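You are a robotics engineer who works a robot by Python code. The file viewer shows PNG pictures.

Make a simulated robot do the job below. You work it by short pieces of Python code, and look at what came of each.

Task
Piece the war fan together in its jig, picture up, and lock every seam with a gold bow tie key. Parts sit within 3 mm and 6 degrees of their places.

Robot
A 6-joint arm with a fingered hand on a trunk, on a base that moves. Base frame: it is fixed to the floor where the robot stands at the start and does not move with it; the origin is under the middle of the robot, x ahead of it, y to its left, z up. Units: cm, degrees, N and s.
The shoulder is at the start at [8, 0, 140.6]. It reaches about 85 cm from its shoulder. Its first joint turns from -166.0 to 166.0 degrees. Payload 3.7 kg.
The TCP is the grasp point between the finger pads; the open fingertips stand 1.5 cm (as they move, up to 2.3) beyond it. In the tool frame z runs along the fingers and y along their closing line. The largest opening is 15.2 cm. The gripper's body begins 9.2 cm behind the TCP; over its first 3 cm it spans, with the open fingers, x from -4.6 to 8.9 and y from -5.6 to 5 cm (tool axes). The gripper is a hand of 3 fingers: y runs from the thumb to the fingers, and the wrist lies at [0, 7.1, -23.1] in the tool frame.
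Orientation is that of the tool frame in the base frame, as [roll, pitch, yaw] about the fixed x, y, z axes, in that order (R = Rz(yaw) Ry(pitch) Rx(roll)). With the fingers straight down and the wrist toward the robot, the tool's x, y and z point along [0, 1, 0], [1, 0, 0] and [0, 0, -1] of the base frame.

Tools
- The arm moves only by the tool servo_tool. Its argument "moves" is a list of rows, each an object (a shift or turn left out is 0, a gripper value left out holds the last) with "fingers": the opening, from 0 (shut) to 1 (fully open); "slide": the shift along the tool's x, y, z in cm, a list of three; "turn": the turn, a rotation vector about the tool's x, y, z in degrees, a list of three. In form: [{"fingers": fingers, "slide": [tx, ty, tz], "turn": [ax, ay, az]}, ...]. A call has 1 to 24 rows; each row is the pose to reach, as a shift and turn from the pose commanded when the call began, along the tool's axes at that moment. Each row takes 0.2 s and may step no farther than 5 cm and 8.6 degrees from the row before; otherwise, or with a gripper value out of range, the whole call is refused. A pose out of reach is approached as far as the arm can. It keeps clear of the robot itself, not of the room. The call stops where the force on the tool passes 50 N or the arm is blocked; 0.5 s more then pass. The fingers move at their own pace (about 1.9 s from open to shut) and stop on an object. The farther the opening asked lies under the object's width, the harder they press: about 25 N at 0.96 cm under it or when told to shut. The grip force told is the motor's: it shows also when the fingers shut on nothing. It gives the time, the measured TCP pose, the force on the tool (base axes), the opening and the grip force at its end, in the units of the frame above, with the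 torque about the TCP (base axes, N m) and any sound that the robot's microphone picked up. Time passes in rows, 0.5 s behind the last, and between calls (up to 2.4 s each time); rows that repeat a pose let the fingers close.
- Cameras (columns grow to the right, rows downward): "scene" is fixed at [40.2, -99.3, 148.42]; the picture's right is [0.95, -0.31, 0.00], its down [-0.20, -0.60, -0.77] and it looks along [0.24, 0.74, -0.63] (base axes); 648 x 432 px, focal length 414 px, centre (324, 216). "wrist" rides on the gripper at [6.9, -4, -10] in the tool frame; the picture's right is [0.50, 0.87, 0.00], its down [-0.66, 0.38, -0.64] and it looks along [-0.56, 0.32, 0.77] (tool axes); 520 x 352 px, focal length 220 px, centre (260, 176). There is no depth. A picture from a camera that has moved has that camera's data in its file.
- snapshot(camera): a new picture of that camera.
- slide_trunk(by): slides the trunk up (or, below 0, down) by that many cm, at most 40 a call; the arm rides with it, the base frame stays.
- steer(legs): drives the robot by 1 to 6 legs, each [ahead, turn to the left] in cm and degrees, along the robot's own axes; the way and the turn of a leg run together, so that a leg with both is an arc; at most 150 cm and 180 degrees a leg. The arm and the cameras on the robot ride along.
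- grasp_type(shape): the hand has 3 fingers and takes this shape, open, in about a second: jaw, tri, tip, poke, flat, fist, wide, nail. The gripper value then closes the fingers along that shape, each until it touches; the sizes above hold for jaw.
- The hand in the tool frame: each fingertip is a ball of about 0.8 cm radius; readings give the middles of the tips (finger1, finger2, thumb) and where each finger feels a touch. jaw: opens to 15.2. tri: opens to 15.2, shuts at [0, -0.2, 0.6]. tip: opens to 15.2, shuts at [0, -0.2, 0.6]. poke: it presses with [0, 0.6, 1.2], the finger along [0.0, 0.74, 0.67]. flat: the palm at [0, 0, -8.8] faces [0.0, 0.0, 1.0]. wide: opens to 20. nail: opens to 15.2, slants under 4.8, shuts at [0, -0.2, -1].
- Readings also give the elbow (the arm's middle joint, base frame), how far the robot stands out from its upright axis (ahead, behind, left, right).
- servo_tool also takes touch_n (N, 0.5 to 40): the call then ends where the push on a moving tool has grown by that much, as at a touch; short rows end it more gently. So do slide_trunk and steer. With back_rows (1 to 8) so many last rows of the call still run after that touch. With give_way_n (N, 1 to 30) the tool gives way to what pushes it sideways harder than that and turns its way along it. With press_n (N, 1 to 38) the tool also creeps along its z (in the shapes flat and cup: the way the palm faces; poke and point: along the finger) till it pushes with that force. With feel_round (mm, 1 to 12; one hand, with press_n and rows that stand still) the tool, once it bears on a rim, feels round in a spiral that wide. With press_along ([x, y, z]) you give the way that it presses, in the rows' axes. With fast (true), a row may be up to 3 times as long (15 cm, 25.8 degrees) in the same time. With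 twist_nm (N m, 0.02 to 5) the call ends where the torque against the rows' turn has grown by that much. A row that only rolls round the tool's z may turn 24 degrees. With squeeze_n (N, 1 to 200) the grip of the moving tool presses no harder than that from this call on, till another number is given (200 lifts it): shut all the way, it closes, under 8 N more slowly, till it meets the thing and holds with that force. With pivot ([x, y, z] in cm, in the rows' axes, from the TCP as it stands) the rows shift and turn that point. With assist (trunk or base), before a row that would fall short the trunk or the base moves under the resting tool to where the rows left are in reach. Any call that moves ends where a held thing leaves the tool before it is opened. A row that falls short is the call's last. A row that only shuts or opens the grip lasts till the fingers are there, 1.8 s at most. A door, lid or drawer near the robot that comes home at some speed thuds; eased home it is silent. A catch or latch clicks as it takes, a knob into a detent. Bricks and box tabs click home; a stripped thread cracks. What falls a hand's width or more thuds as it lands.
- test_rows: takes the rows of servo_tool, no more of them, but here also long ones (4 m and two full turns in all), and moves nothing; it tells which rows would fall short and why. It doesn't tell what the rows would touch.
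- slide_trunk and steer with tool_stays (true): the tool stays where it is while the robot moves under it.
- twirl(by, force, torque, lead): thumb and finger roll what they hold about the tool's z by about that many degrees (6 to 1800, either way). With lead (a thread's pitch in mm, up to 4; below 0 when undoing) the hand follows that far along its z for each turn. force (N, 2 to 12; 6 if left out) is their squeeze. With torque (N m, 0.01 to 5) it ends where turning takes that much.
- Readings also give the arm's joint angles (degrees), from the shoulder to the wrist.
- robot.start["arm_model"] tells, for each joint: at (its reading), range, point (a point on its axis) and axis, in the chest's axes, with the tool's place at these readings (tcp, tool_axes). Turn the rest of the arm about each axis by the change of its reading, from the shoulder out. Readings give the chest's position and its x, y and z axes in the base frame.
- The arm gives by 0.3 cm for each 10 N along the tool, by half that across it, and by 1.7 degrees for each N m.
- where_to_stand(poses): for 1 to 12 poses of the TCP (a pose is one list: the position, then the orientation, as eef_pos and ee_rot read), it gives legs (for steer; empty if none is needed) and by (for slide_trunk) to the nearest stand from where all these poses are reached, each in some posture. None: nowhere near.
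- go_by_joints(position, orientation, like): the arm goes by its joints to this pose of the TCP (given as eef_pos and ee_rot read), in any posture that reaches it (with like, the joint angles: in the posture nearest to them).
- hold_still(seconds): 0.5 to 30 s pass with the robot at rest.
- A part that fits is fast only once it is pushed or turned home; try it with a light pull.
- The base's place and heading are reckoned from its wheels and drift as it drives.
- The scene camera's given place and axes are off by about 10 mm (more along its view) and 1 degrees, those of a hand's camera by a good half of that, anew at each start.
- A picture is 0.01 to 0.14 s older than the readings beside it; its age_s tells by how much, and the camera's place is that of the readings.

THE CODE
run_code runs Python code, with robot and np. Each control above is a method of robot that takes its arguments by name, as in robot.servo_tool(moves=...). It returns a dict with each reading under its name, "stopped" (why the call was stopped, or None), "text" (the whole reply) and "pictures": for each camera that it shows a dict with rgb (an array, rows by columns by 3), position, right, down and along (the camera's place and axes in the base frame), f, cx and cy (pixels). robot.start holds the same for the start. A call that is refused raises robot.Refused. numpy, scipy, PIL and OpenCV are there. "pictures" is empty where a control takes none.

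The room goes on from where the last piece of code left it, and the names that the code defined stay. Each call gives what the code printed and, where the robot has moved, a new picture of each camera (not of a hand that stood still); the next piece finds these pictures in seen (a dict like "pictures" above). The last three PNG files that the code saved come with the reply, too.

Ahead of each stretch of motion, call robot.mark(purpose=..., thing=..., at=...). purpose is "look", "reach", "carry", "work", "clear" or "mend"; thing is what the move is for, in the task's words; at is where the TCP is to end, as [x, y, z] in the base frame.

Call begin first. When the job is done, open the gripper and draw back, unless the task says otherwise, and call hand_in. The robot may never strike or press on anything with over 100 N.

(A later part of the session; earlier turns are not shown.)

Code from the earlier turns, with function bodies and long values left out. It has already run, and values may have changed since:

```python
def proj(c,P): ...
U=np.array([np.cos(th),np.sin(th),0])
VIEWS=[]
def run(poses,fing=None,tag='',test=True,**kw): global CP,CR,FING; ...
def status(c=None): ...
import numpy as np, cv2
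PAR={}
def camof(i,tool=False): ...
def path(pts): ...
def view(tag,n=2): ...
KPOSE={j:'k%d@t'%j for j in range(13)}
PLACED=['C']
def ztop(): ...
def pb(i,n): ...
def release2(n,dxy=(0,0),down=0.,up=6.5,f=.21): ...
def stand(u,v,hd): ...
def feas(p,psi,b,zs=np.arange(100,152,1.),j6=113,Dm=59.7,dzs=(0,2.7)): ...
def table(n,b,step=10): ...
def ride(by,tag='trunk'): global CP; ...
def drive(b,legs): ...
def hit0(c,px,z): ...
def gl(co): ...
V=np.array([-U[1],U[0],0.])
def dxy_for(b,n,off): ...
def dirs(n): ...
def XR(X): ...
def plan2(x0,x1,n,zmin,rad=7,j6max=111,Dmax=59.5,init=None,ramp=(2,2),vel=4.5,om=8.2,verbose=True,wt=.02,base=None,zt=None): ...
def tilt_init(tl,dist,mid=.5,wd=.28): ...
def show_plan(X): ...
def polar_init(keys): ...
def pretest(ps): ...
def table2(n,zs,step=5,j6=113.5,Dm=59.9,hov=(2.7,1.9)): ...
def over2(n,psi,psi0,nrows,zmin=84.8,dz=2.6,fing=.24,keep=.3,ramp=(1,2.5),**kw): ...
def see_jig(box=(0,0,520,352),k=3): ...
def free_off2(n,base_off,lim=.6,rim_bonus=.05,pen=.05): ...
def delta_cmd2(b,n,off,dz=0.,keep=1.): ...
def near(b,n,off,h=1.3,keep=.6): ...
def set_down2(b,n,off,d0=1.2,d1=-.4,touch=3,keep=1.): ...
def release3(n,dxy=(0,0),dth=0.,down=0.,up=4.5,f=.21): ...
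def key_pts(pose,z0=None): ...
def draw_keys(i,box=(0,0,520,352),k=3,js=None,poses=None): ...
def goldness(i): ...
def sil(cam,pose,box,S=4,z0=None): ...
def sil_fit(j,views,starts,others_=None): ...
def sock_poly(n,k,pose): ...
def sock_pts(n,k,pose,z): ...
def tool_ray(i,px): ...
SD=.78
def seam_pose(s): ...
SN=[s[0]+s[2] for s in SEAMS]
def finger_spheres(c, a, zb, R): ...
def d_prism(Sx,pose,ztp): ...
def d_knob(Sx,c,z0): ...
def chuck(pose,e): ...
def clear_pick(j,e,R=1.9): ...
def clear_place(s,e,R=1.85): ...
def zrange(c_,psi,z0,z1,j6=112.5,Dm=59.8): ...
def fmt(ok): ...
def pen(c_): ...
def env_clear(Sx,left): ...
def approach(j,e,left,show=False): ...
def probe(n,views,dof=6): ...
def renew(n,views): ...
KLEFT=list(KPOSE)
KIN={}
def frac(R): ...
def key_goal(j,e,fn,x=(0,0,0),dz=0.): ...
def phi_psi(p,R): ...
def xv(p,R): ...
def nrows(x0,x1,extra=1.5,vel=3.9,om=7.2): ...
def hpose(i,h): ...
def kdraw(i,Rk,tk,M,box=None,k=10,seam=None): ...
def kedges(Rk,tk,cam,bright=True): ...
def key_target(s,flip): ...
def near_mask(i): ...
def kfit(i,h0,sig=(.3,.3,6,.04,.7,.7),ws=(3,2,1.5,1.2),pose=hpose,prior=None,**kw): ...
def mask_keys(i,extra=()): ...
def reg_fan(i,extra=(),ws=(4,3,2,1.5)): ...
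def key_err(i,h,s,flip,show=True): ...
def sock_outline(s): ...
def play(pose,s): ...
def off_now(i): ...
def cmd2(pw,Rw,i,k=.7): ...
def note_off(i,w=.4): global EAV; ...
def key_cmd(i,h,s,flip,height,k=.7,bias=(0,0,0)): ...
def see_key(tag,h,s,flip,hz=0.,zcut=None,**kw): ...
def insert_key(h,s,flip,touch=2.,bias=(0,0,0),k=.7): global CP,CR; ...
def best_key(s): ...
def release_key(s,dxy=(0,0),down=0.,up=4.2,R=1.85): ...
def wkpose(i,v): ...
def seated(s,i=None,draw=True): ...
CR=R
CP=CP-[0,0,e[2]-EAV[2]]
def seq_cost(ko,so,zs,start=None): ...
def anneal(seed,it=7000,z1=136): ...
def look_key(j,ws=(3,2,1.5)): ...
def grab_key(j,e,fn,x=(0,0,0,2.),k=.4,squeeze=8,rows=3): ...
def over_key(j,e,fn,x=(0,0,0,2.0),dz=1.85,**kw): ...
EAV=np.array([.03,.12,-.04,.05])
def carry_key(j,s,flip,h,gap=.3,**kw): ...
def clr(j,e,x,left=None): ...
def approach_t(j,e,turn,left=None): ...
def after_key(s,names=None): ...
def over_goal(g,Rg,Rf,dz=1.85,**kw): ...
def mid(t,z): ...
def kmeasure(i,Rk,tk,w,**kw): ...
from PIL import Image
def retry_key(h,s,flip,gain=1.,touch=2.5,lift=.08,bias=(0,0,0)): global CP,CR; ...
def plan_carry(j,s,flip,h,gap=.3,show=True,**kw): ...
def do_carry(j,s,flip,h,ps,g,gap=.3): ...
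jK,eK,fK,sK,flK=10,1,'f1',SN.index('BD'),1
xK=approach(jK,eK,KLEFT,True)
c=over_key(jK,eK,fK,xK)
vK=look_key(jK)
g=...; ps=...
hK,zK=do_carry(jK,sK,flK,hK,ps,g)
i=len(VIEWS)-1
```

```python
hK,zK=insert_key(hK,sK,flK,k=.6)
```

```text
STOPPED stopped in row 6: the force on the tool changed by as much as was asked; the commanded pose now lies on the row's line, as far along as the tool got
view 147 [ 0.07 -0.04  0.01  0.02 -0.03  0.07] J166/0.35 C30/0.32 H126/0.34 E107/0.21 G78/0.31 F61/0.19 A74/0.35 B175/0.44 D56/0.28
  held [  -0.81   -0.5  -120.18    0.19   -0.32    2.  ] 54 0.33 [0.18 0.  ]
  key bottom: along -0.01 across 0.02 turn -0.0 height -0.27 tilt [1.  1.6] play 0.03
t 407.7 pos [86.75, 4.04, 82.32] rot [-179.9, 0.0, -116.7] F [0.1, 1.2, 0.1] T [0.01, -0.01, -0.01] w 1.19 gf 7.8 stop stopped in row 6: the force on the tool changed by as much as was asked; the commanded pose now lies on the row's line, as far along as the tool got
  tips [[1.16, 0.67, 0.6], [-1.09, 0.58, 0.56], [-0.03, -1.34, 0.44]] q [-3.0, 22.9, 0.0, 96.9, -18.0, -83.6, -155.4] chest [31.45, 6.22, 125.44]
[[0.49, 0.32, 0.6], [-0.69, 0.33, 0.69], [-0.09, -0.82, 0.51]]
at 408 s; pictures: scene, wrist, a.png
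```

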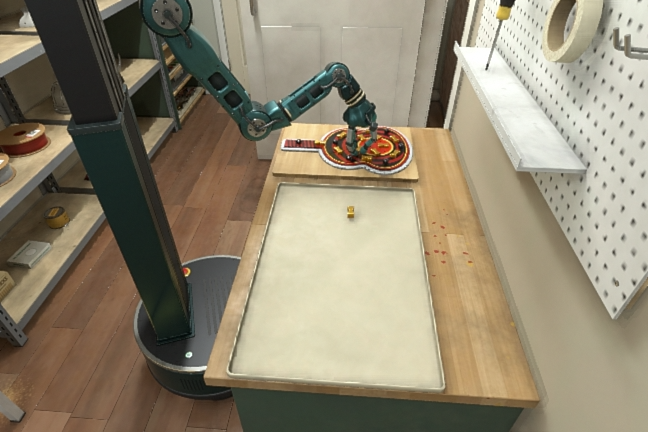

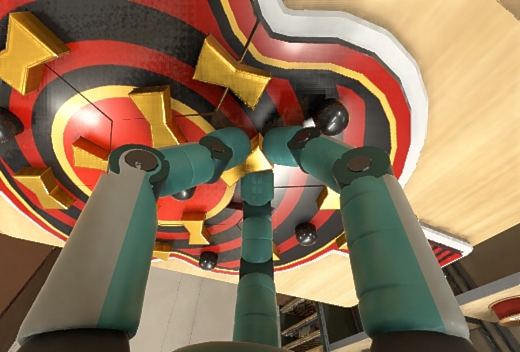

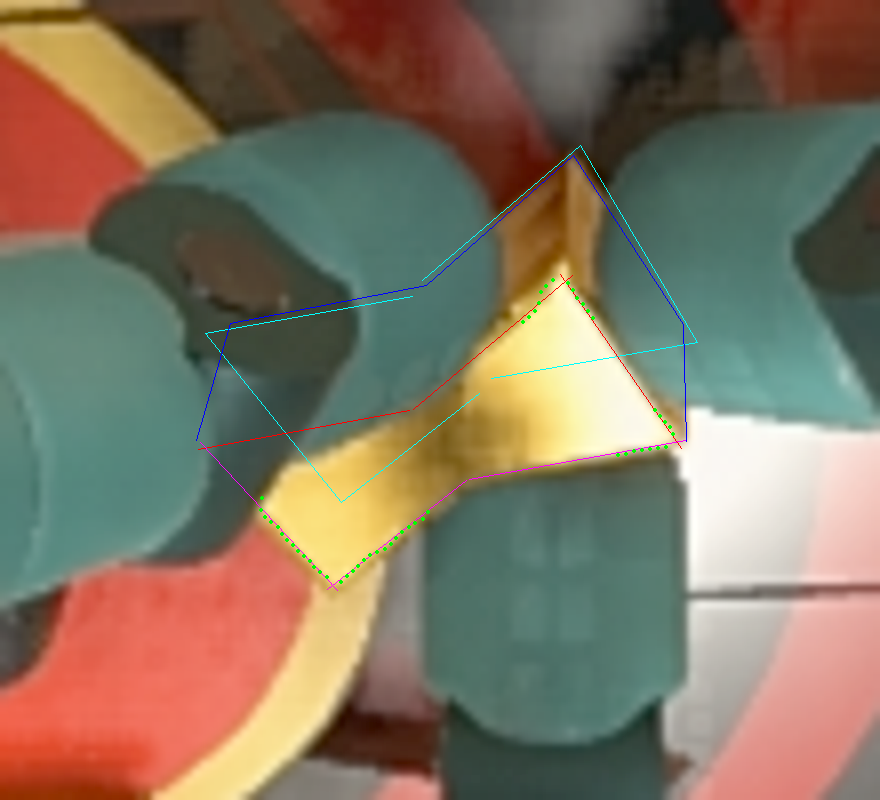

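```python
c=release_key(sK);after_key(sK,'BDHA')
for s in ('AB','AD','FA','GF','ED','FD'): seated(SN.index(s),draw=False)
```

```text
t 410.2 pos [86.76, 4.03, 86.32] rot [-179.8, 0.0, -116.7] F [0.6, -0.4, -0.4] T [0.03, -0.01, 0.04] w 2.16 gf 0.1 stop None
  tips [[1.57, 0.91, 0.57], [-1.61, 0.95, 0.68], [-0.04, -1.82, 0.56]] q [-3.0, 25.9, 0.0, 101.5, -17.9, -90.8, -157.8] chest [31.47, 6.22, 125.44]
  view 148 camTCP [86.81  4.15 86.29] [-179.82    0.07 -116.7 ] cmd [86.68  4.13 86.54] [ 180.     0.  -116.7]
view 148 [ 0.03 -0.02  0.09  0.02 -0.04  0.01] J196/0.24 C11/0.29 H108/0.51 E118/0.26 G67/0.21 F227/0.19 A75/0.30 B190/0.47 D68/0.34
  BD key off [ 0.02 -0.    1.36] top over fan 0.82 +-0.08 tilt [-0.1 -0.9] 72 0.32
B [-0.    0.01  0.16] +- [0.01 0.01 0.1 ] ['148/B:n192,0.36']
D [ 0.03 -0.    0.01] +- [0.01 0.01 0.29] ['148/D:n69,0.19']
H [ 0.01 -0.02  0.07] +- [0.03 0.06 0.42] ['148/H:n108,0.43']
A [-0.02  0.    0.05] +- [0.02 0.01 0.16] ['148/A:n75,0.12']
[-0.1  -0.    0.07  0.09] [11] ['AD', 'GD', 'HE', 'BH', 'HC', 'EG', 'FA', 'AB', 'FD', 'ED', 'GF', 'BD']
  AB key off [-0.    0.06  0.73] top over fan 0.71 +-0.11 tilt [-0.5 -2.4] 155 0.33
  AD key off [ 0.02 -0.   -1.21] top over fan 0.75 +-0.08 tilt [0.2 0.3] 134 0.18
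  FA key off [ 0.02  0.02 -0.99] top over fan 0.85 +-0.05 tilt [-2.1  0.2] 166 0.23
  GF key off [-0.   -0.01 -0.95] top over fan 0.81 +-0.03 tilt [-2.1 -1.9] 95 0.46
  ED key off [-0.   -0.01  0.02] top over fan 0.89 +-0.04 tilt [-1.5 -1.2] 76 0.35
  FD key off [-0.02  0.01 -1.28] top over fan 0.81 +-0.05 tilt [ 0.6 -0.3] 108 0.26
at 410 s; pictures: scene, wrist, a.png
```

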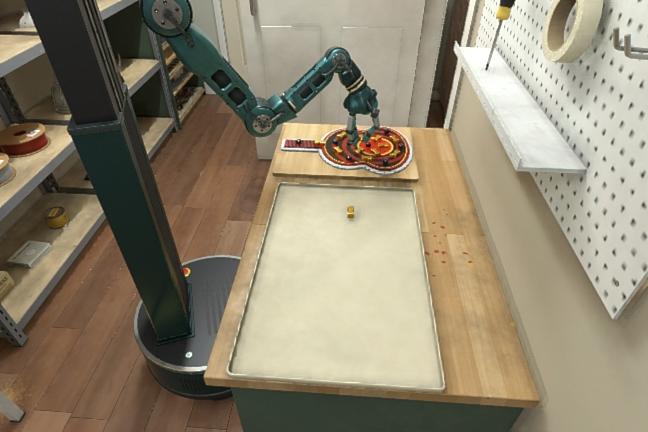

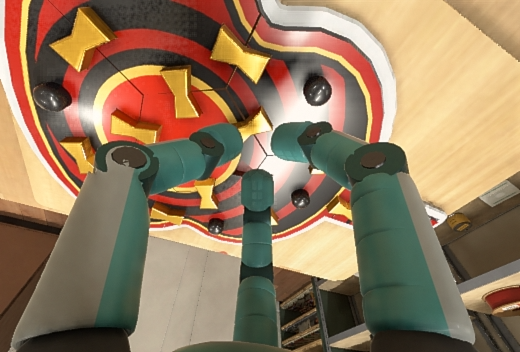

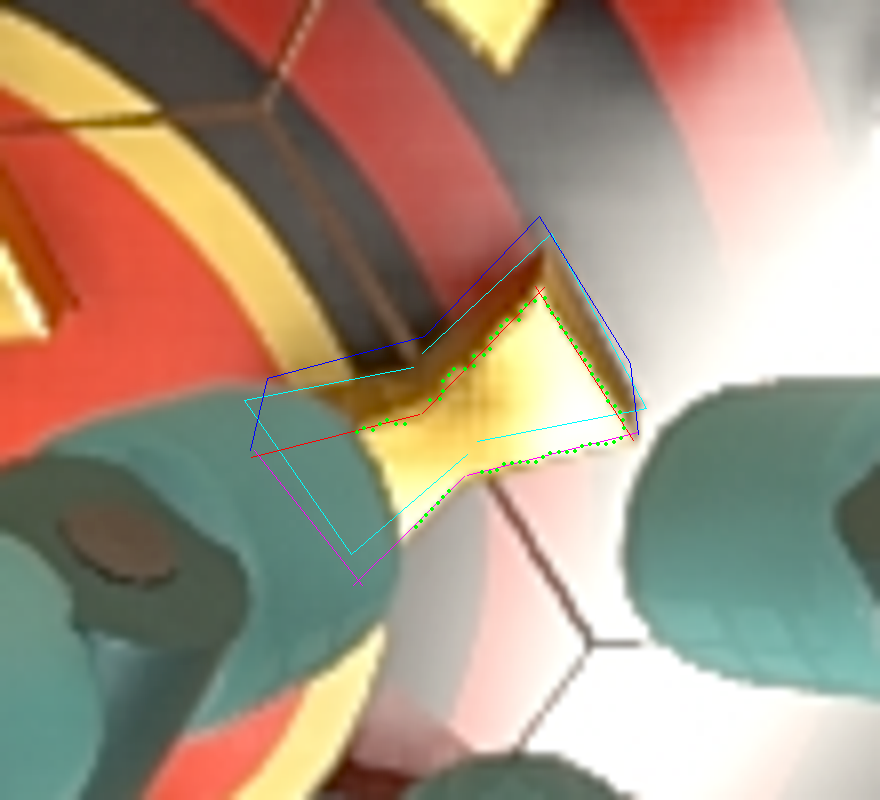

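```python
renew('D',[143,146,148])
jK,eK,fK,sK,flK=11,1,'th',SN.index('HD'),0
xK=approach(jK,eK,KLEFT,True)
c=over_key(jK,eK,fK,xK);vK=look_key(jK);print(off_now(c['i']))
```

```text
key 11 end 1 shift [ 0. -0.] turn 0.0 R 2.08 {11: 0.48}
plan2 n14 cost 6.7 step 2.3/6.5 Dmax 47.7 j6 106 j7 115..158 el 96 tilt 0 z 82.3-86.5
every row is in reach
t 413.5 pos [74.6, -22.44, 82.36] rot [179.9, -0.1, 159.3] F [1.2, -0.9, 0.2] T [-0.03, -0.01, -0.02] w 2.75 gf 0.1 stop None
  tips [[1.84, 1.15, 0.55], [-1.75, 1.1, 0.6], [-0.01, -2.15, 0.63]] q [28.7, 26.8, 0.0, 90.1, -40.9, -104.8, -114.6] chest [31.46, 6.21, 125.45]
  view 149 camTCP [ 74.74 -22.19  82.28] [179.92  -0.07 159.31] cmd [ 74.65 -21.91  82.27] [180.     0.   159.61]
view [-0.05 -0.1  -0.    0.   -0.01  0.  ] ['149/A:n45,0.58', '149/B:n77,0.70', '149/D:n26,0.25', '149/J:n56,0.21'] 
 key 11 sil [-0.02  0.01 -0.03] edges [-0.07 -0.01  0.02] 124 0.29
[-0.03237818  0.38272344 -0.00646892  0.29520759]
at 414 s; pictures: scene, wrist, b.png
```

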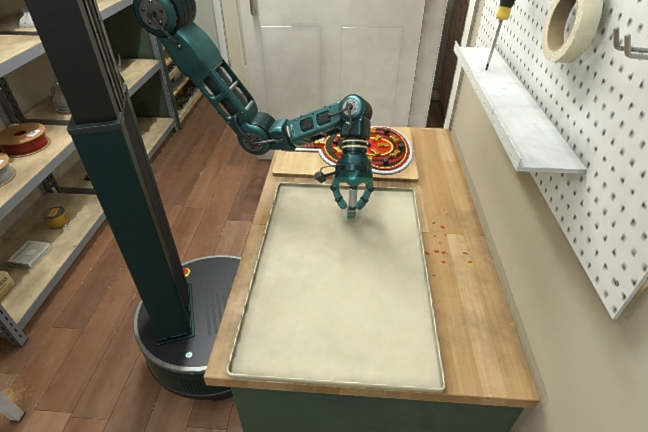

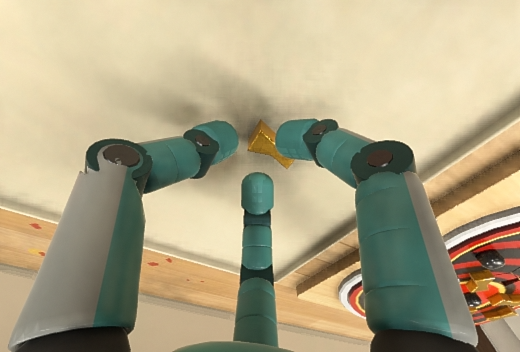

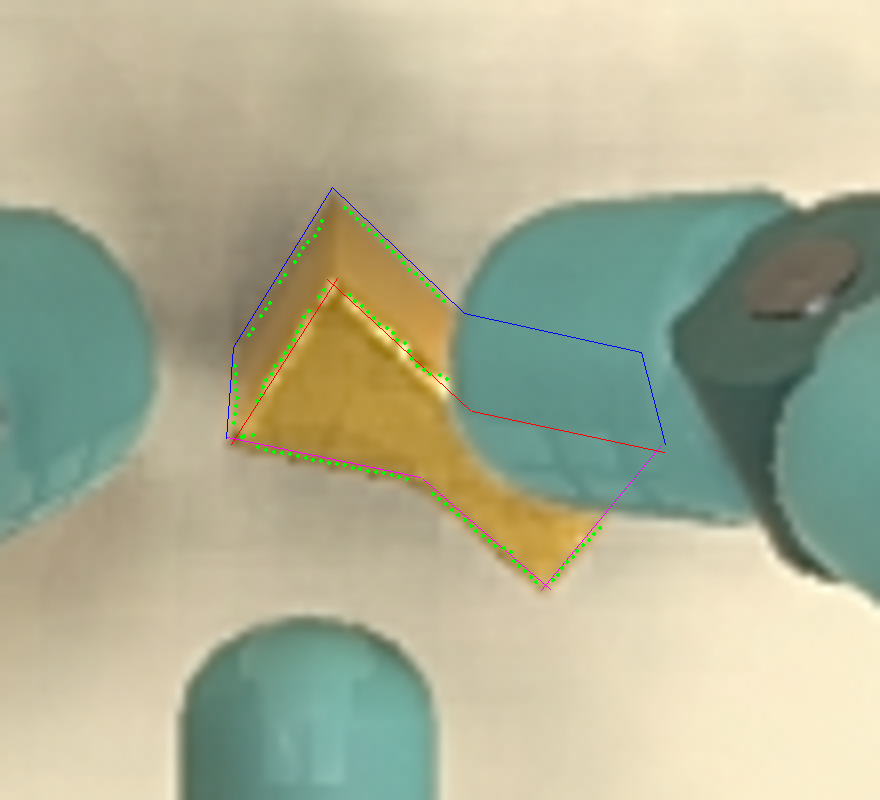

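```python
PAR[KPOSE[jK]][:]=vK;hK=grab_key(jK,eK,fK,xK,k=.65);print(hK)
if hK is not None: EAV[1]=.08;ok,ps,g=plan_carry(jK,sK,flK,hK)
```

```text
t 416.6 pos [74.52, -21.84, 80.49] rot [-179.9, -0.1, 159.3] F [0.5, 0.9, -0.3] T [0.0, 0.02, -0.01] w 1.33 gf 7.7 stop None
  tips [[1.08, 0.7, 0.54], [-1.22, 0.67, 0.54], [-0.05, -1.34, 0.52]] q [28.1, 25.5, 0.0, 88.1, -40.6, -102.5, -111.9] chest [31.46, 6.21, 125.44]
  view 150 camTCP [ 74.73 -21.7   80.37] [179.93  -0.08 159.48] cmd [ 74.63 -21.67  80.37] [180.     0.   159.77]
[[0.59, 0.46, 0.51], [-0.65, 0.54, 0.49], [0.03, -0.72, 0.56]]
view [-0.03 -0.12 -0.03  0.   -0.03 -0.  ] held [-0.02  0.79  0.03  0.24  0.    0.  ] -> [-0.    0.91  0.67  0.25  0.03  0.04] 78 0.26
[-0.00433279  0.91010591  0.67296651  0.24837721  0.03114548  0.03964868]
plan2 n14 cost 7.9 step 2.7/6.6 Dmax 47.5 j6 108 j7 115..150 el 96 tilt 0 z 82.5-86.9
[[ 77.2   8.5  82.5 249.8   0.   77.   15.6 105.5  47.5 105.5 114.9  96.4]
 [ 77.3  10.5  83.8 254.6   0.   76.4  17.5 106.9  46.2 106.7 118.9  96.3]
 [ 77.3  12.6  85.1 260.    0.   75.7  19.5 108.2  45.1 107.7 122.8  96.3]
 [ 77.3  15.   86.  265.8   0.1  75.   21.7 109.   44.1 108.  126.2  96.1]
 [ 77.3  17.5  86.5 271.9   0.2  74.3  23.9 109.6  43.3 107.7 129.2  96. ]
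 [ 77.3  20.   86.8 278.3   0.2  73.6  26.2 109.9  42.8 106.9 131.9  95.9]
 [ 77.4  22.7  86.9 284.8   0.3  73.   28.3 110.   42.5 105.8 134.3  95.8]
 [ 77.4  25.3  86.9 291.4   0.3  72.4  30.5 109.9  42.4 104.3 136.5  95.8]
 [ 77.4  28.   86.8 297.9   0.3  71.9  32.5 109.8  42.5 102.5 138.6  95.7]
 [ 77.4  30.6  86.5 304.4   0.3  71.4  34.5 109.6  42.8 100.5 140.6  95.8]
 [ 77.5  33.2  86.2 310.8   0.2  71.1  36.4 109.3  43.3  98.3 142.6  95.9]
 [ 77.5  35.7  85.9 316.9   0.1  70.8  38.2 108.9  43.9  95.8 144.6  96. ]
 [ 77.5  38.   85.5 322.8   0.1  70.6  39.8 108.5  44.6  93.3 146.6  96.2]
 [ 77.5  40.2  85.  328.2   0.   70.5  41.3 108.1  45.3  90.7 148.6  96.3]
 [ 77.5  42.1  84.5 333.    0.   70.5  42.7 107.6  46.1  88.1 150.4  96.5]]
every row is in reach
at 417 s; pictures: scene, wrist, b.png
```

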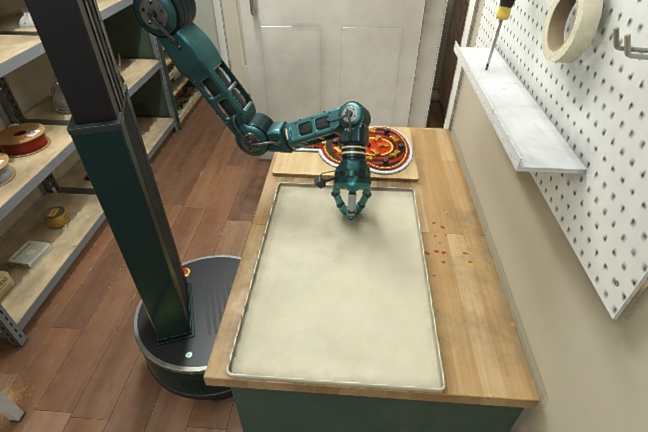

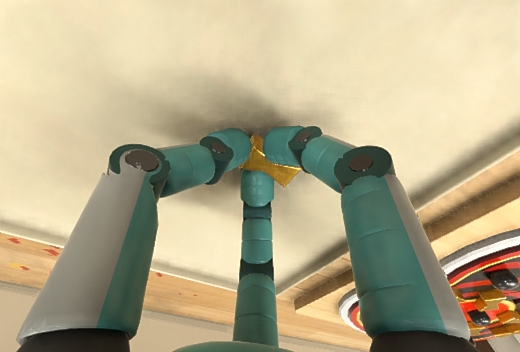

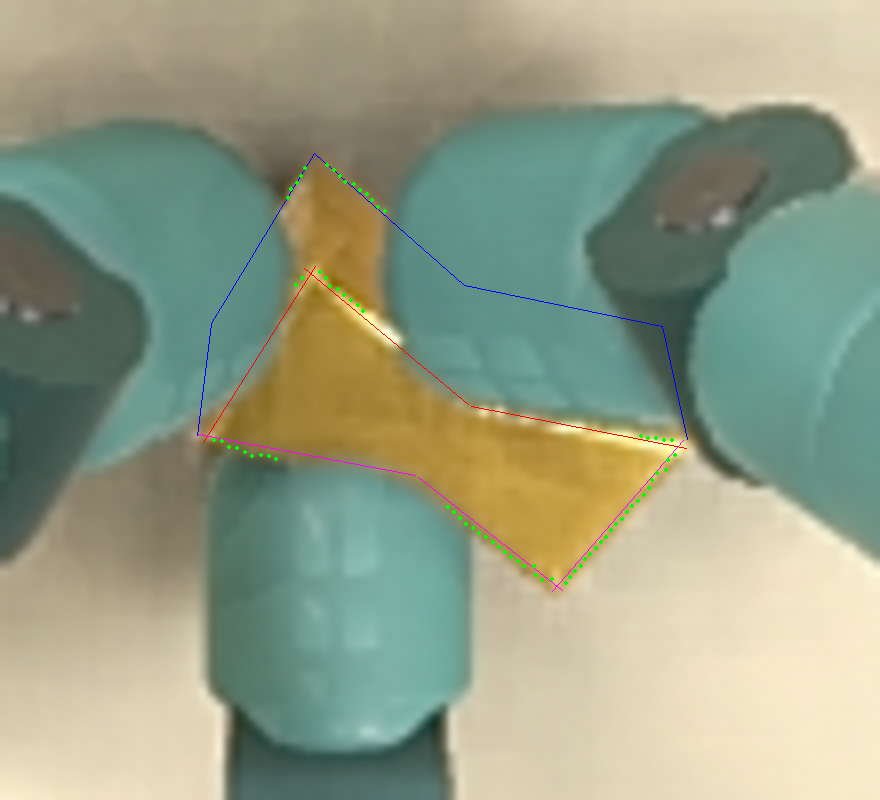

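```python
hK,zK=do_carry(jK,sK,flK,hK,ps,g)
i=len(VIEWS)-1
for n in 'HD': probe(n,[i],3)
print(best_key(sK))
```

```text
t 420.6 pos [87.7, 9.19, 82.76] rot [-179.8, 0.1, -117.2] F [-0.4, 0.7, -0.4] T [-0.01, 0.01, -0.01] w 1.33 gf 8.1 stop None
  tips [[1.14, 0.49, 0.48], [-1.22, 0.67, 0.54], [-0.05, -1.34, 0.52]] q [-10.0, 25.3, 0.0, 93.9, -22.3, -85.2, -148.9] chest [31.47, 6.22, 125.45]
[[0.52, 0.52, 0.53], [-0.57, 0.51, 0.55], [0.0, -0.62, 0.53]]
view 151 [-0.1  -0.08  0.01  0.02  0.01  0.14] J196/0.29 C146/0.42 H147/0.36 E117/0.29 G86/0.31 F33/0.19 B154/0.37 D32/0.34
  held [-0.01  0.93 -0.03  0.28  1.2   0.28] 72 0.26 [0.1  0.23]
  key bottom: along 0.22 across -0.03 turn -0.8 height 0.09 tilt [-1.2  0.7] play -0.12
  e [ 0.1  -0.05  0.25  0.15]
H [ 0.   -0.02  0.08] +- [0.01 0.02 0.12] ['151/H:n147,0.25']
D [-0.01  0.01  0.05] +- [0.01 0.04 0.95] ['151/D:n32,0.38']
(array([-0.00812154,  0.0004293 ,  0.07725708]), np.float64(0.06548821500170475))
at 421 s; pictures: scene, wrist, a.png
```

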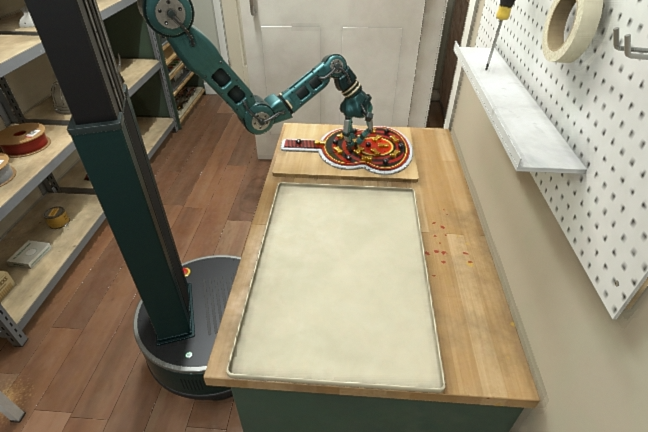

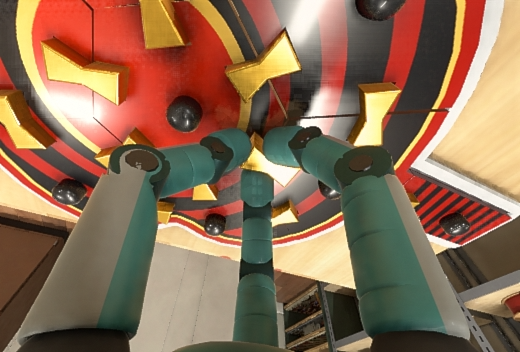

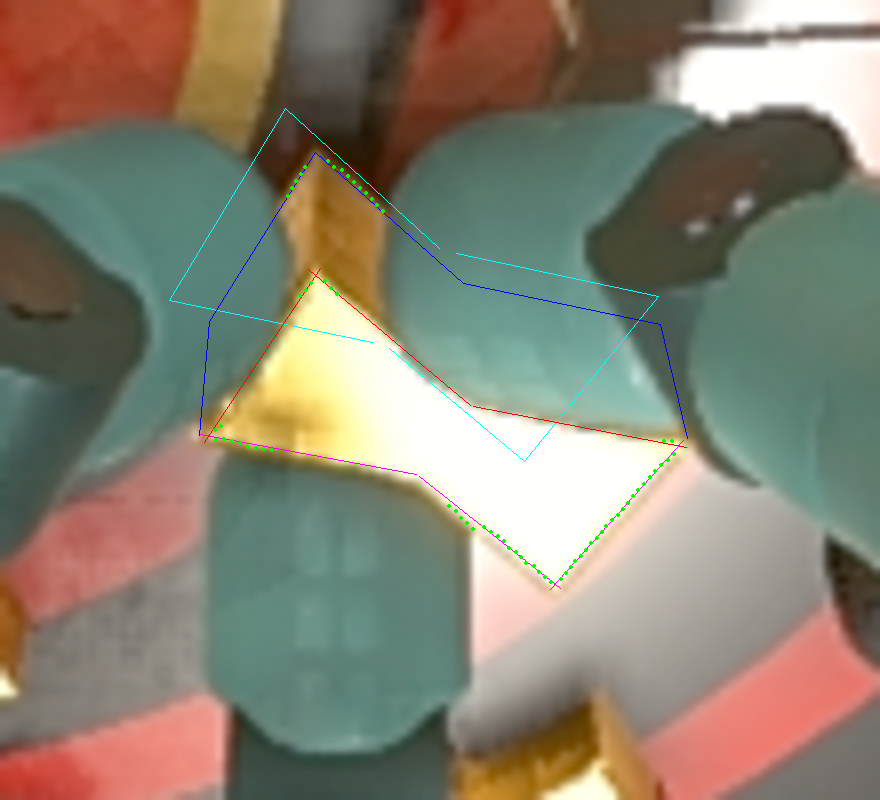

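```python
EAV[2]=.2;hK,zK=insert_key(hK,sK,flK,k=.65)
```

```text
STOPPED stopped in row 7: the force on the tool changed by as much as was asked; the commanded pose now lies on the row's line, as far along as the tool got
view 152 [-0.1  -0.1  -0.07  0.09 -0.11  0.01] J194/0.25 C137/0.46 H151/0.29 E117/0.27 G86/0.21 F32/0.25 B166/0.40 D28/1.11
  held [-0.03  0.94 -0.04  0.28  1.36  0.17] 56 0.23 [0.11 0.  ]
  key bottom: along -0.11 across -0.01 turn 0.1 height -0.40 tilt [-1.4  0.7] play -0.02
t 422.8 pos [87.95, 8.91, 82.28] rot [-179.9, 0.0, -116.3] F [-0.7, 0.3, 1.4] T [0.02, 0.01, 0.01] w 1.32 gf 7.9 stop stopped in row 7: the force on the tool changed by as much as was asked; the commanded pose now lies on the row's line, as far along as the tool got
  tips [[1.14, 0.49, 0.48], [-1.22, 0.67, 0.54], [-0.05, -1.34, 0.52]] q [-9.6, 25.3, 0.0, 92.7, -21.7, -83.7, -149.5] chest [31.45, 6.21, 125.44]
[[0.57, 0.5, 0.62], [-0.6, 0.49, 0.63], [0.04, -0.63, 0.51]]
at 423 s; pictures: scene, wrist, a.png
```

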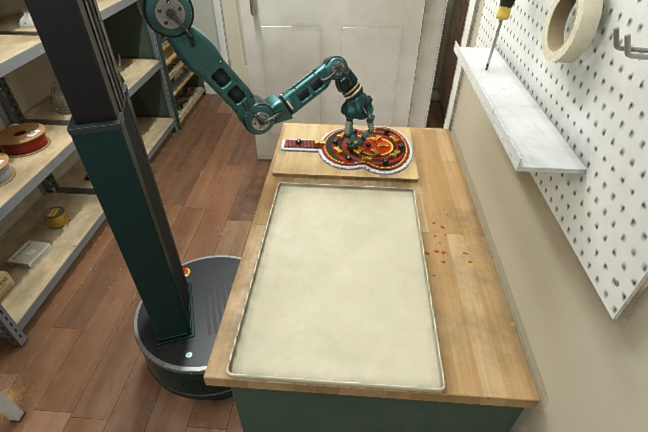

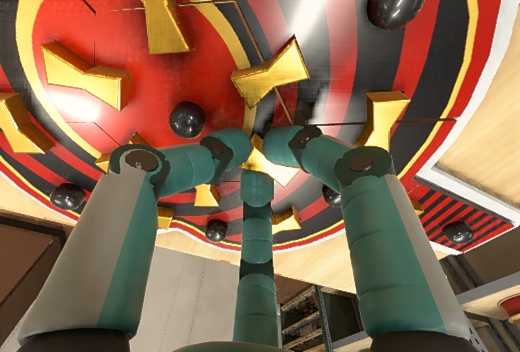

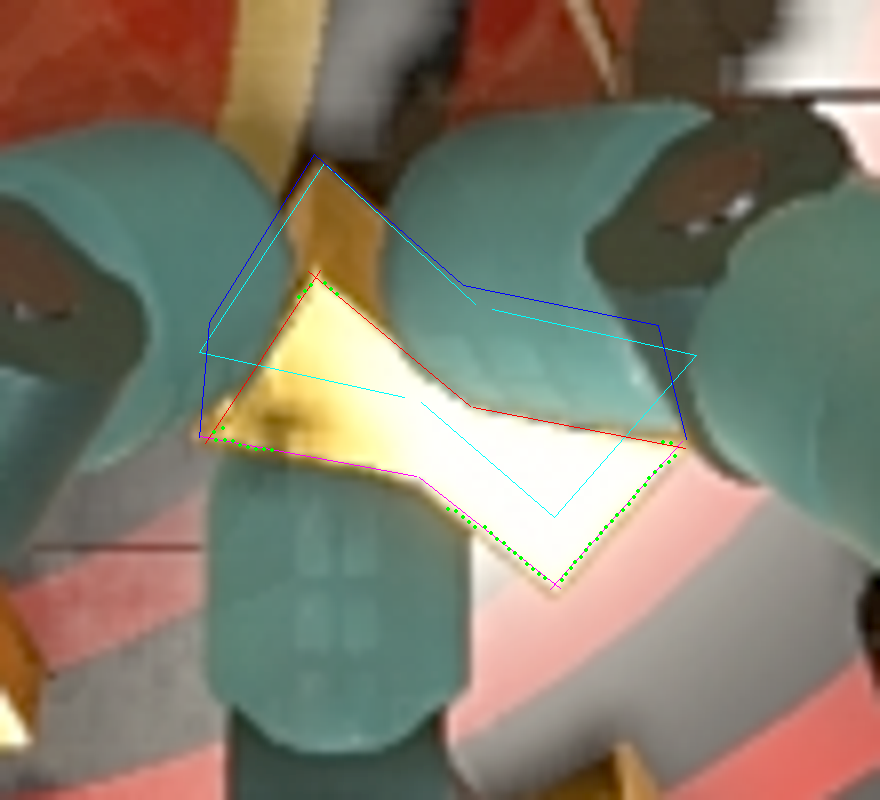

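```python
i=len(VIEWS)-1
T=key_target(sK,flK);cur,_=key_err(i,hK,sK,flK);d=T[:2]-cur[:2]
c=release_key(sK,dxy=d*.45,R=1.75);after_key(sK,'HDBE')
for s in range(13):
    if s!=sK: seated(s,draw=False)
```

```text
key bottom: along -0.11 across -0.01 turn 0.1 height -0.40 tilt [-1.4  0.7] play -0.02
t 425.1 pos [87.67, 9.25, 86.53] rot [-179.8, 0.1, -116.3] F [0.0, -0.4, 0.4] T [0.01, 0.03, -0.01] w 1.75 gf 0.0 stop None
  tips [[1.49, 0.99, 0.71], [-1.66, 0.91, 0.62], [-0.06, -1.76, 0.59]] q [-9.9, 28.0, 0.0, 97.8, -21.8, -91.0, -152.2] chest [31.47, 6.21, 125.44]
  view 153 camTCP [87.9   9.3  86.47] [-179.85    0.12 -116.51] cmd [87.83  9.19 86.71] [ 180.      0.   -116.29]
view 153 [-0.05 -0.   -0.03  0.02 -0.15  0.14] J239/0.26 C105/0.46 H149/0.27 E125/0.27 G146/0.24 F89/0.19 B137/0.48 D49/0.72
  HD key off [-0.06 -0.02  1.73] top over fan 0.67 +-0.08 tilt [-0.   3.3] 69 0.34
H [-0.01 -0.03  0.14] +- [0.01 0.02 0.14] ['153/H:n148,0.21']
D [ 0.04  0.01 -0.21] +- [0.01 0.03 0.8 ] ['153/D:n49,0.27']
B [ 0.   -0.02  0.22] +- [0.01 0.02 0.14] ['153/B:n138,0.27']
E [ 0.01 -0.01  0.11] +- [0.02 0.01 0.27] ['153/E:n124,0.24']
[-0.06  0.    0.23  0.08] [] ['AD', 'GD', 'HE', 'BH', 'HC', 'EG', 'FA', 'AB', 'FD', 'ED', 'GF', 'BD', 'HD']
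  HC key off [0. 0. 0.] top over fan 1.19 +-9.00 tilt [0. 0.] 1 9
  HE key off [-0.09  0.03  0.61] top over fan 0.89 +-0.06 tilt [ 0.6 -3.5] 45 0.26
  EG key off [ 0.02 -0.    0.19] top over fan 0.82 +-0.08 tilt [-0.1 -0.2] 12 0.17
  GF key off [-0.04  0.    0.37] top over fan 0.80 +-0.04 tilt [-0.6 -1.9] 147 0.34
  FA key off [0. 0. 0.] top over fan 0.79 +-9.00 tilt [0. 0.] 0 9
  AB key off [0. 0. 0.] top over fan 0.79 +-9.00 tilt [0. 0.] 0 9
  BH key off [ 0.02 -0.02  0.55] top over fan 0.81 +-0.07 tilt [-0.8  0.3] 141 0.24
  BD key off [ 0.   -0.04  0.45] top over fan 0.42 +-0.10 tilt [-0.9  0.4] 156 0.46
  AD key off [ 0.07 -0.   -0.2 ] top over fan 0.90 +-0.14 tilt [ 0.4 -0.7] 91 0.25
  FD key off [ 0.01 -0.   -0.71] top over fan 0.81 +-0.06 tilt [0.7 1.1] 168 0.25
  GD key off [-0.    0.02 -0.2 ] top over fan 0.89 +-0.06 tilt [-0.3  0.8] 114 0.22
  ED key off [0. 0. 0.] top over fan 0.99 +-9.00 tilt [0. 0.] 7 9
at 425 s; pictures: scene, wrist, a.png
```

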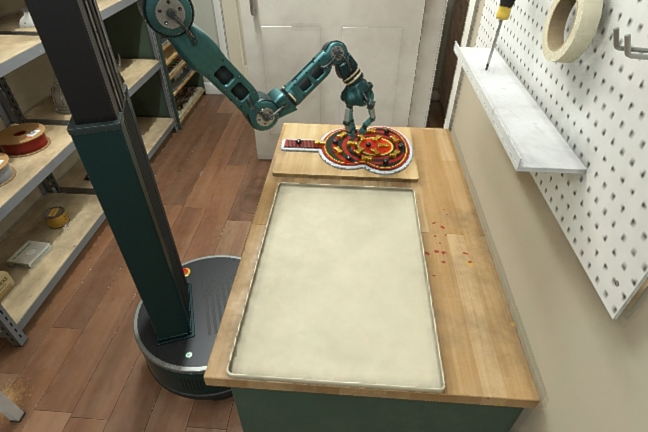

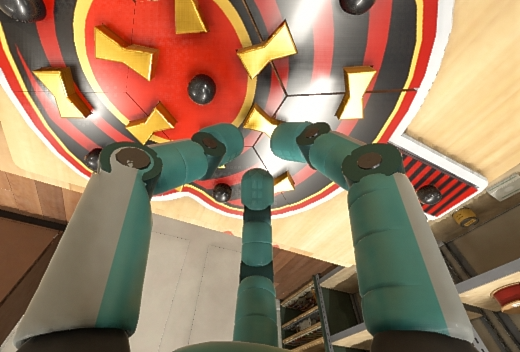

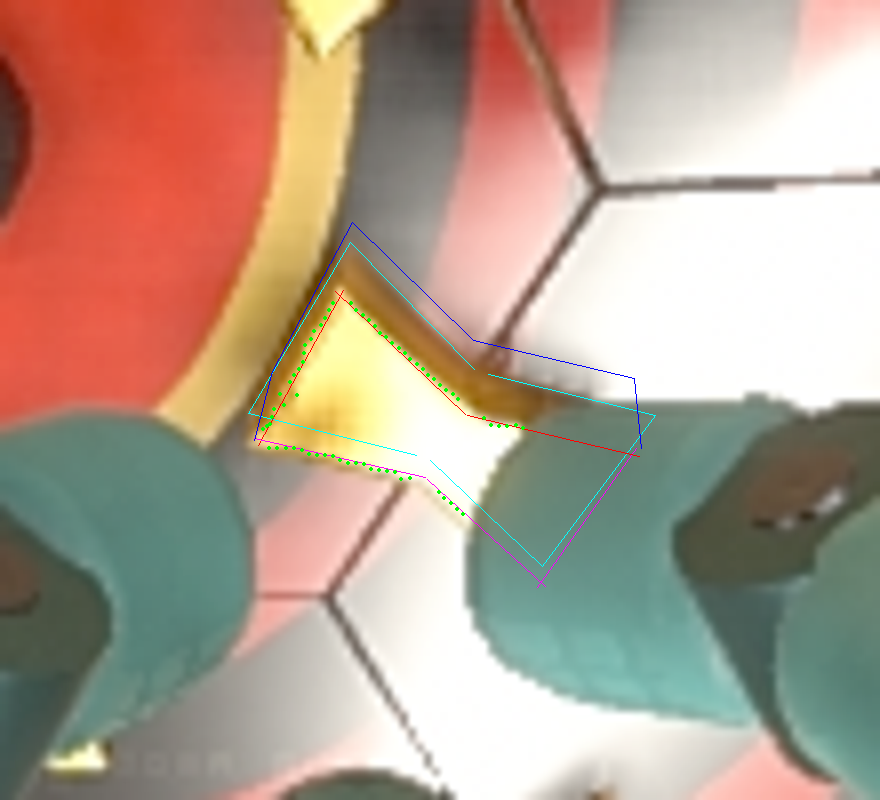

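```python
p1=CP+np.r_[-1.5*U[:2]+2*V[:2],10.5]
ps=path([(p1,CR,5)]);print(pretest(ps))
robot.mark(purpose='clear',thing='war fan',at=list(p1))
r=run(ps,fing=[.3,.55,.8,1,1],tag='clearEnd');c=view('end');status(c)
```

```text
every row is in reach
True
t 426.6 pos [87.25, 11.54, 97.28] rot [-179.8, 0.0, -116.3] F [0.2, -0.9, 0.4] T [-0.02, 0.0, -0.02] w 9.28 gf 0.0 stop None
  tips [[4.75, 2.67, 0.66], [-4.74, 2.64, 0.55], [0.04, -5.51, 0.66]] q [-13.2, 38.9, 0.0, 105.4, -25.0, -108.9, -157.5] chest [31.47, 6.22, 125.44]
  view 154 camTCP [87.32 11.75 97.31] [-179.77    0.1  -116.42] cmd [87.21 11.61 97.21] [ 180.      0.   -116.29]
at 427 s; pictures: scene, wrist
```

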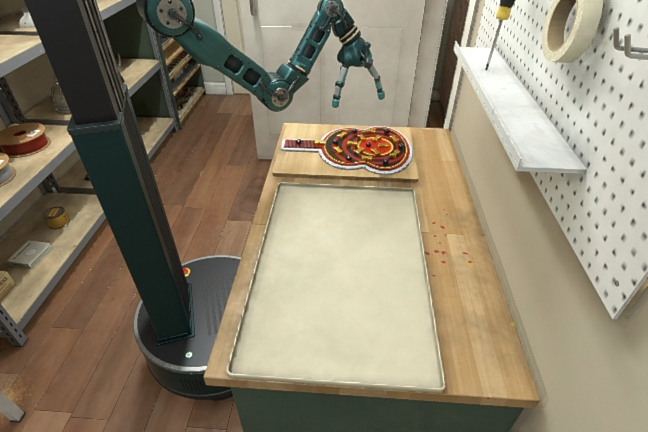

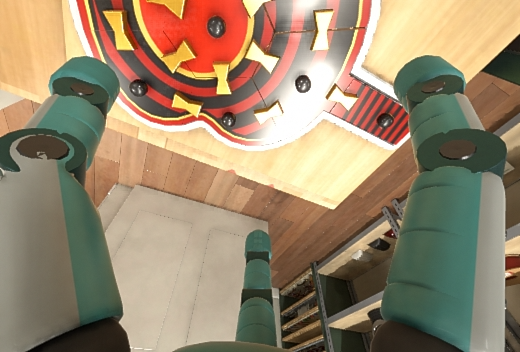

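```python
c=view('end2');i=c['i'];reg_fan(i)
for n in PLACED: probe(n,[153,i],3)
for i_ in (144,145): 
    try: reg_fan(i_)
    except Exception as ex: print(ex)
import io,contextlib
for s in range(13):
    L=[]
    for i_ in [117,123,128,133,136,138,141,143,144,146,148,151,153,i]:
        if i_<KIN[s]: continue
        P_=seam_pose(s);q=proj(camof(i_),np.r_[P_[:2],ztop()+.8][None])[0]
        if not(8<q[0]<512 and 8<q[1]<344): continue
        v0=np.r_[P_,ztop()-SD+PAR['key'][3],0,0];best=None
        for dz in (0,.25):
            v,M,rms,sd=kfit(i_,v0+[0,0,0,dz,0,0],sig=(.04,.04,1.5,.5,1.5,1.5),ws=(2,1.5,1.2),pose=wkpose,prior=v0,zcut=ztop()+.15)
            if len(M)>45 and (best is None or len(M)/(rms+.3)>best[0]): best=(len(M)/(rms+.3),v[3]-ztop(),sd[3])
        if best and best[2]<.1: L.append((i_,best[1],best[2]))
    A_=np.array(L);w=1/(A_[:,2]**2+.03**2);print(SN[s],'top %.2f +-%.2f'%((A_[:,1]*w).sum()/w.sum(),w.sum()**-.5),[(int(a),round(b,2)) for a,b,_ in L])
Image.fromarray(seen['wrist']['rgb']).crop((60,0,430,170)).resize((1480,680),Image.LANCZOS).save('a.png')
Image.fromarray(seen['scene']['rgb']).crop((265,112,425,187)).resize((1280,600),Image.LANCZOS).save('b.png')
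```

```text
view 155 [-0.07 -0.06 -0.03 -0.08 -0.05 -0.01] J208/0.31 C160/0.12 H91/0.33 E166/0.22 G215/0.19 F55/0.16 B41/0.45 D55/0.33
C [-0.   -0.05 -0.12] +- [0.01 0.02 0.21] ['153/C:n106,0.21', '155/C:n163,0.11']
H [-0.01 -0.04  0.05] +- [0.01 0.02 0.13] ['153/H:n148,0.24', '155/H:n90,0.28']
E [ 0.01 -0.01  0.11] +- [0.01 0.01 0.15] ['153/E:n124,0.27', '155/E:n164,0.23']
G [-0.    0.    0.05] +- [0.02 0.02 0.21] ['153/G:n146,0.25', '155/G:n215,0.19']
F [0.01 0.02 0.16] +- [0.01 0.03 0.17] ['153/F:n89,0.17', '155/F:n56,0.16']
A [0. 0. 0.] +- [0.3 0.3 3. ] ['153/A:0', '155/A:0']
B [ 0.   -0.01  0.24] +- [0.01 0.02 0.14] ['153/B:n138,0.26', '155/B:n39,0.57']
D [ 0.03  0.01 -0.09] +- [0.01 0.02 0.59] ['153/D:n49,0.29', '155/D:n54,0.13']
view 144 [ 0.04 -0.05 -0.06 -0.02 -0.08  0.03] J81/0.20 C40/0.08 H39/0.58 F27/0.23 A111/0.58 B53/0.38 D6/0.91
view 145 [-0.19 -0.01  0.06  0.08 -0.03  0.07] J73/0.19 C14/0.06 H31/0.29 F22/0.12 A76/0.59 B42/0.44
HC top 0.85 +-0.02 [(133, np.float64(0.84)), (136, np.float64(0.86)), (138, np.float64(0.83)), (148, np.float64(0.87)), (155, np.float64(0.8))]
HE top 0.85 +-0.02 [(117, np.float64(0.78)), (123, np.float64(0.84)), (133, np.float64(0.85)), (136, np.float64(0.89)), (141, np.float64(0.86)), (151, np.float64(0.9)), (155, np.float64(0.8))]
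EG top 0.84 +-0.02 [(128, np.float64(0.84)), (141, np.float64(0.84)), (143, np.float64(0.83)), (148, np.float64(0.85)), (155, np.float64(0.85))]
GF top 0.83 +-0.02 [(143, np.float64(0.84)), (146, np.float64(0.84)), (148, np.float64(0.83)), (151, np.float64(0.83)), (153, np.float64(0.81)), (155, np.float64(0.8))]
FA top 0.84 +-0.02 [(123, np.float64(0.84)), (128, np.float64(0.92)), (133, np.float64(0.59)), (144, np.float64(0.87)), (146, np.float64(0.79)), (148, np.float64(0.85))]
AB top 0.86 +-0.03 [(128, np.float64(0.87)), (133, np.float64(0.82)), (144, np.float64(0.87)), (146, np.float64(0.9))]
BH top 0.86 +-0.02 [(128, np.float64(0.86)), (133, np.float64(0.84)), (136, np.float64(0.88)), (138, np.float64(0.89)), (151, np.float64(0.89)), (153, np.float64(0.81))]
HD top 0.67 +-0.09 [(153, np.float64(0.67))]
BD top 1.00 +-0.04 [(148, np.float64(0.83)), (151, np.float64(1.3)), (153, np.float64(0.42))]
AD top 0.86 +-0.03 [(117, np.float64(0.86)), (141, np.float64(0.93)), (143, np.float64(0.96)), (146, np.float64(0.78)), (148, np.float64(0.74))]
FD top 0.83 +-0.03 [(133, np.float64(0.94)), (141, np.float64(0.85)), (146, np.float64(0.82)), (148, np.float64(0.8)), (151, np.float64(0.8)), (153, np.float64(0.81))]
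GD top 0.93 +-0.03 [(128, np.float64(0.93)), (136, np.float64(1.12)), (138, np.float64(0.91)), (151, np.float64(0.9)), (153, np.float64(0.89))]
ED top 0.88 +-0.03 [(146, np.float64(0.88)), (148, np.float64(0.89)), (151, np.float64(0.86))]
at 427 s; pictures: a.png, b.png
```

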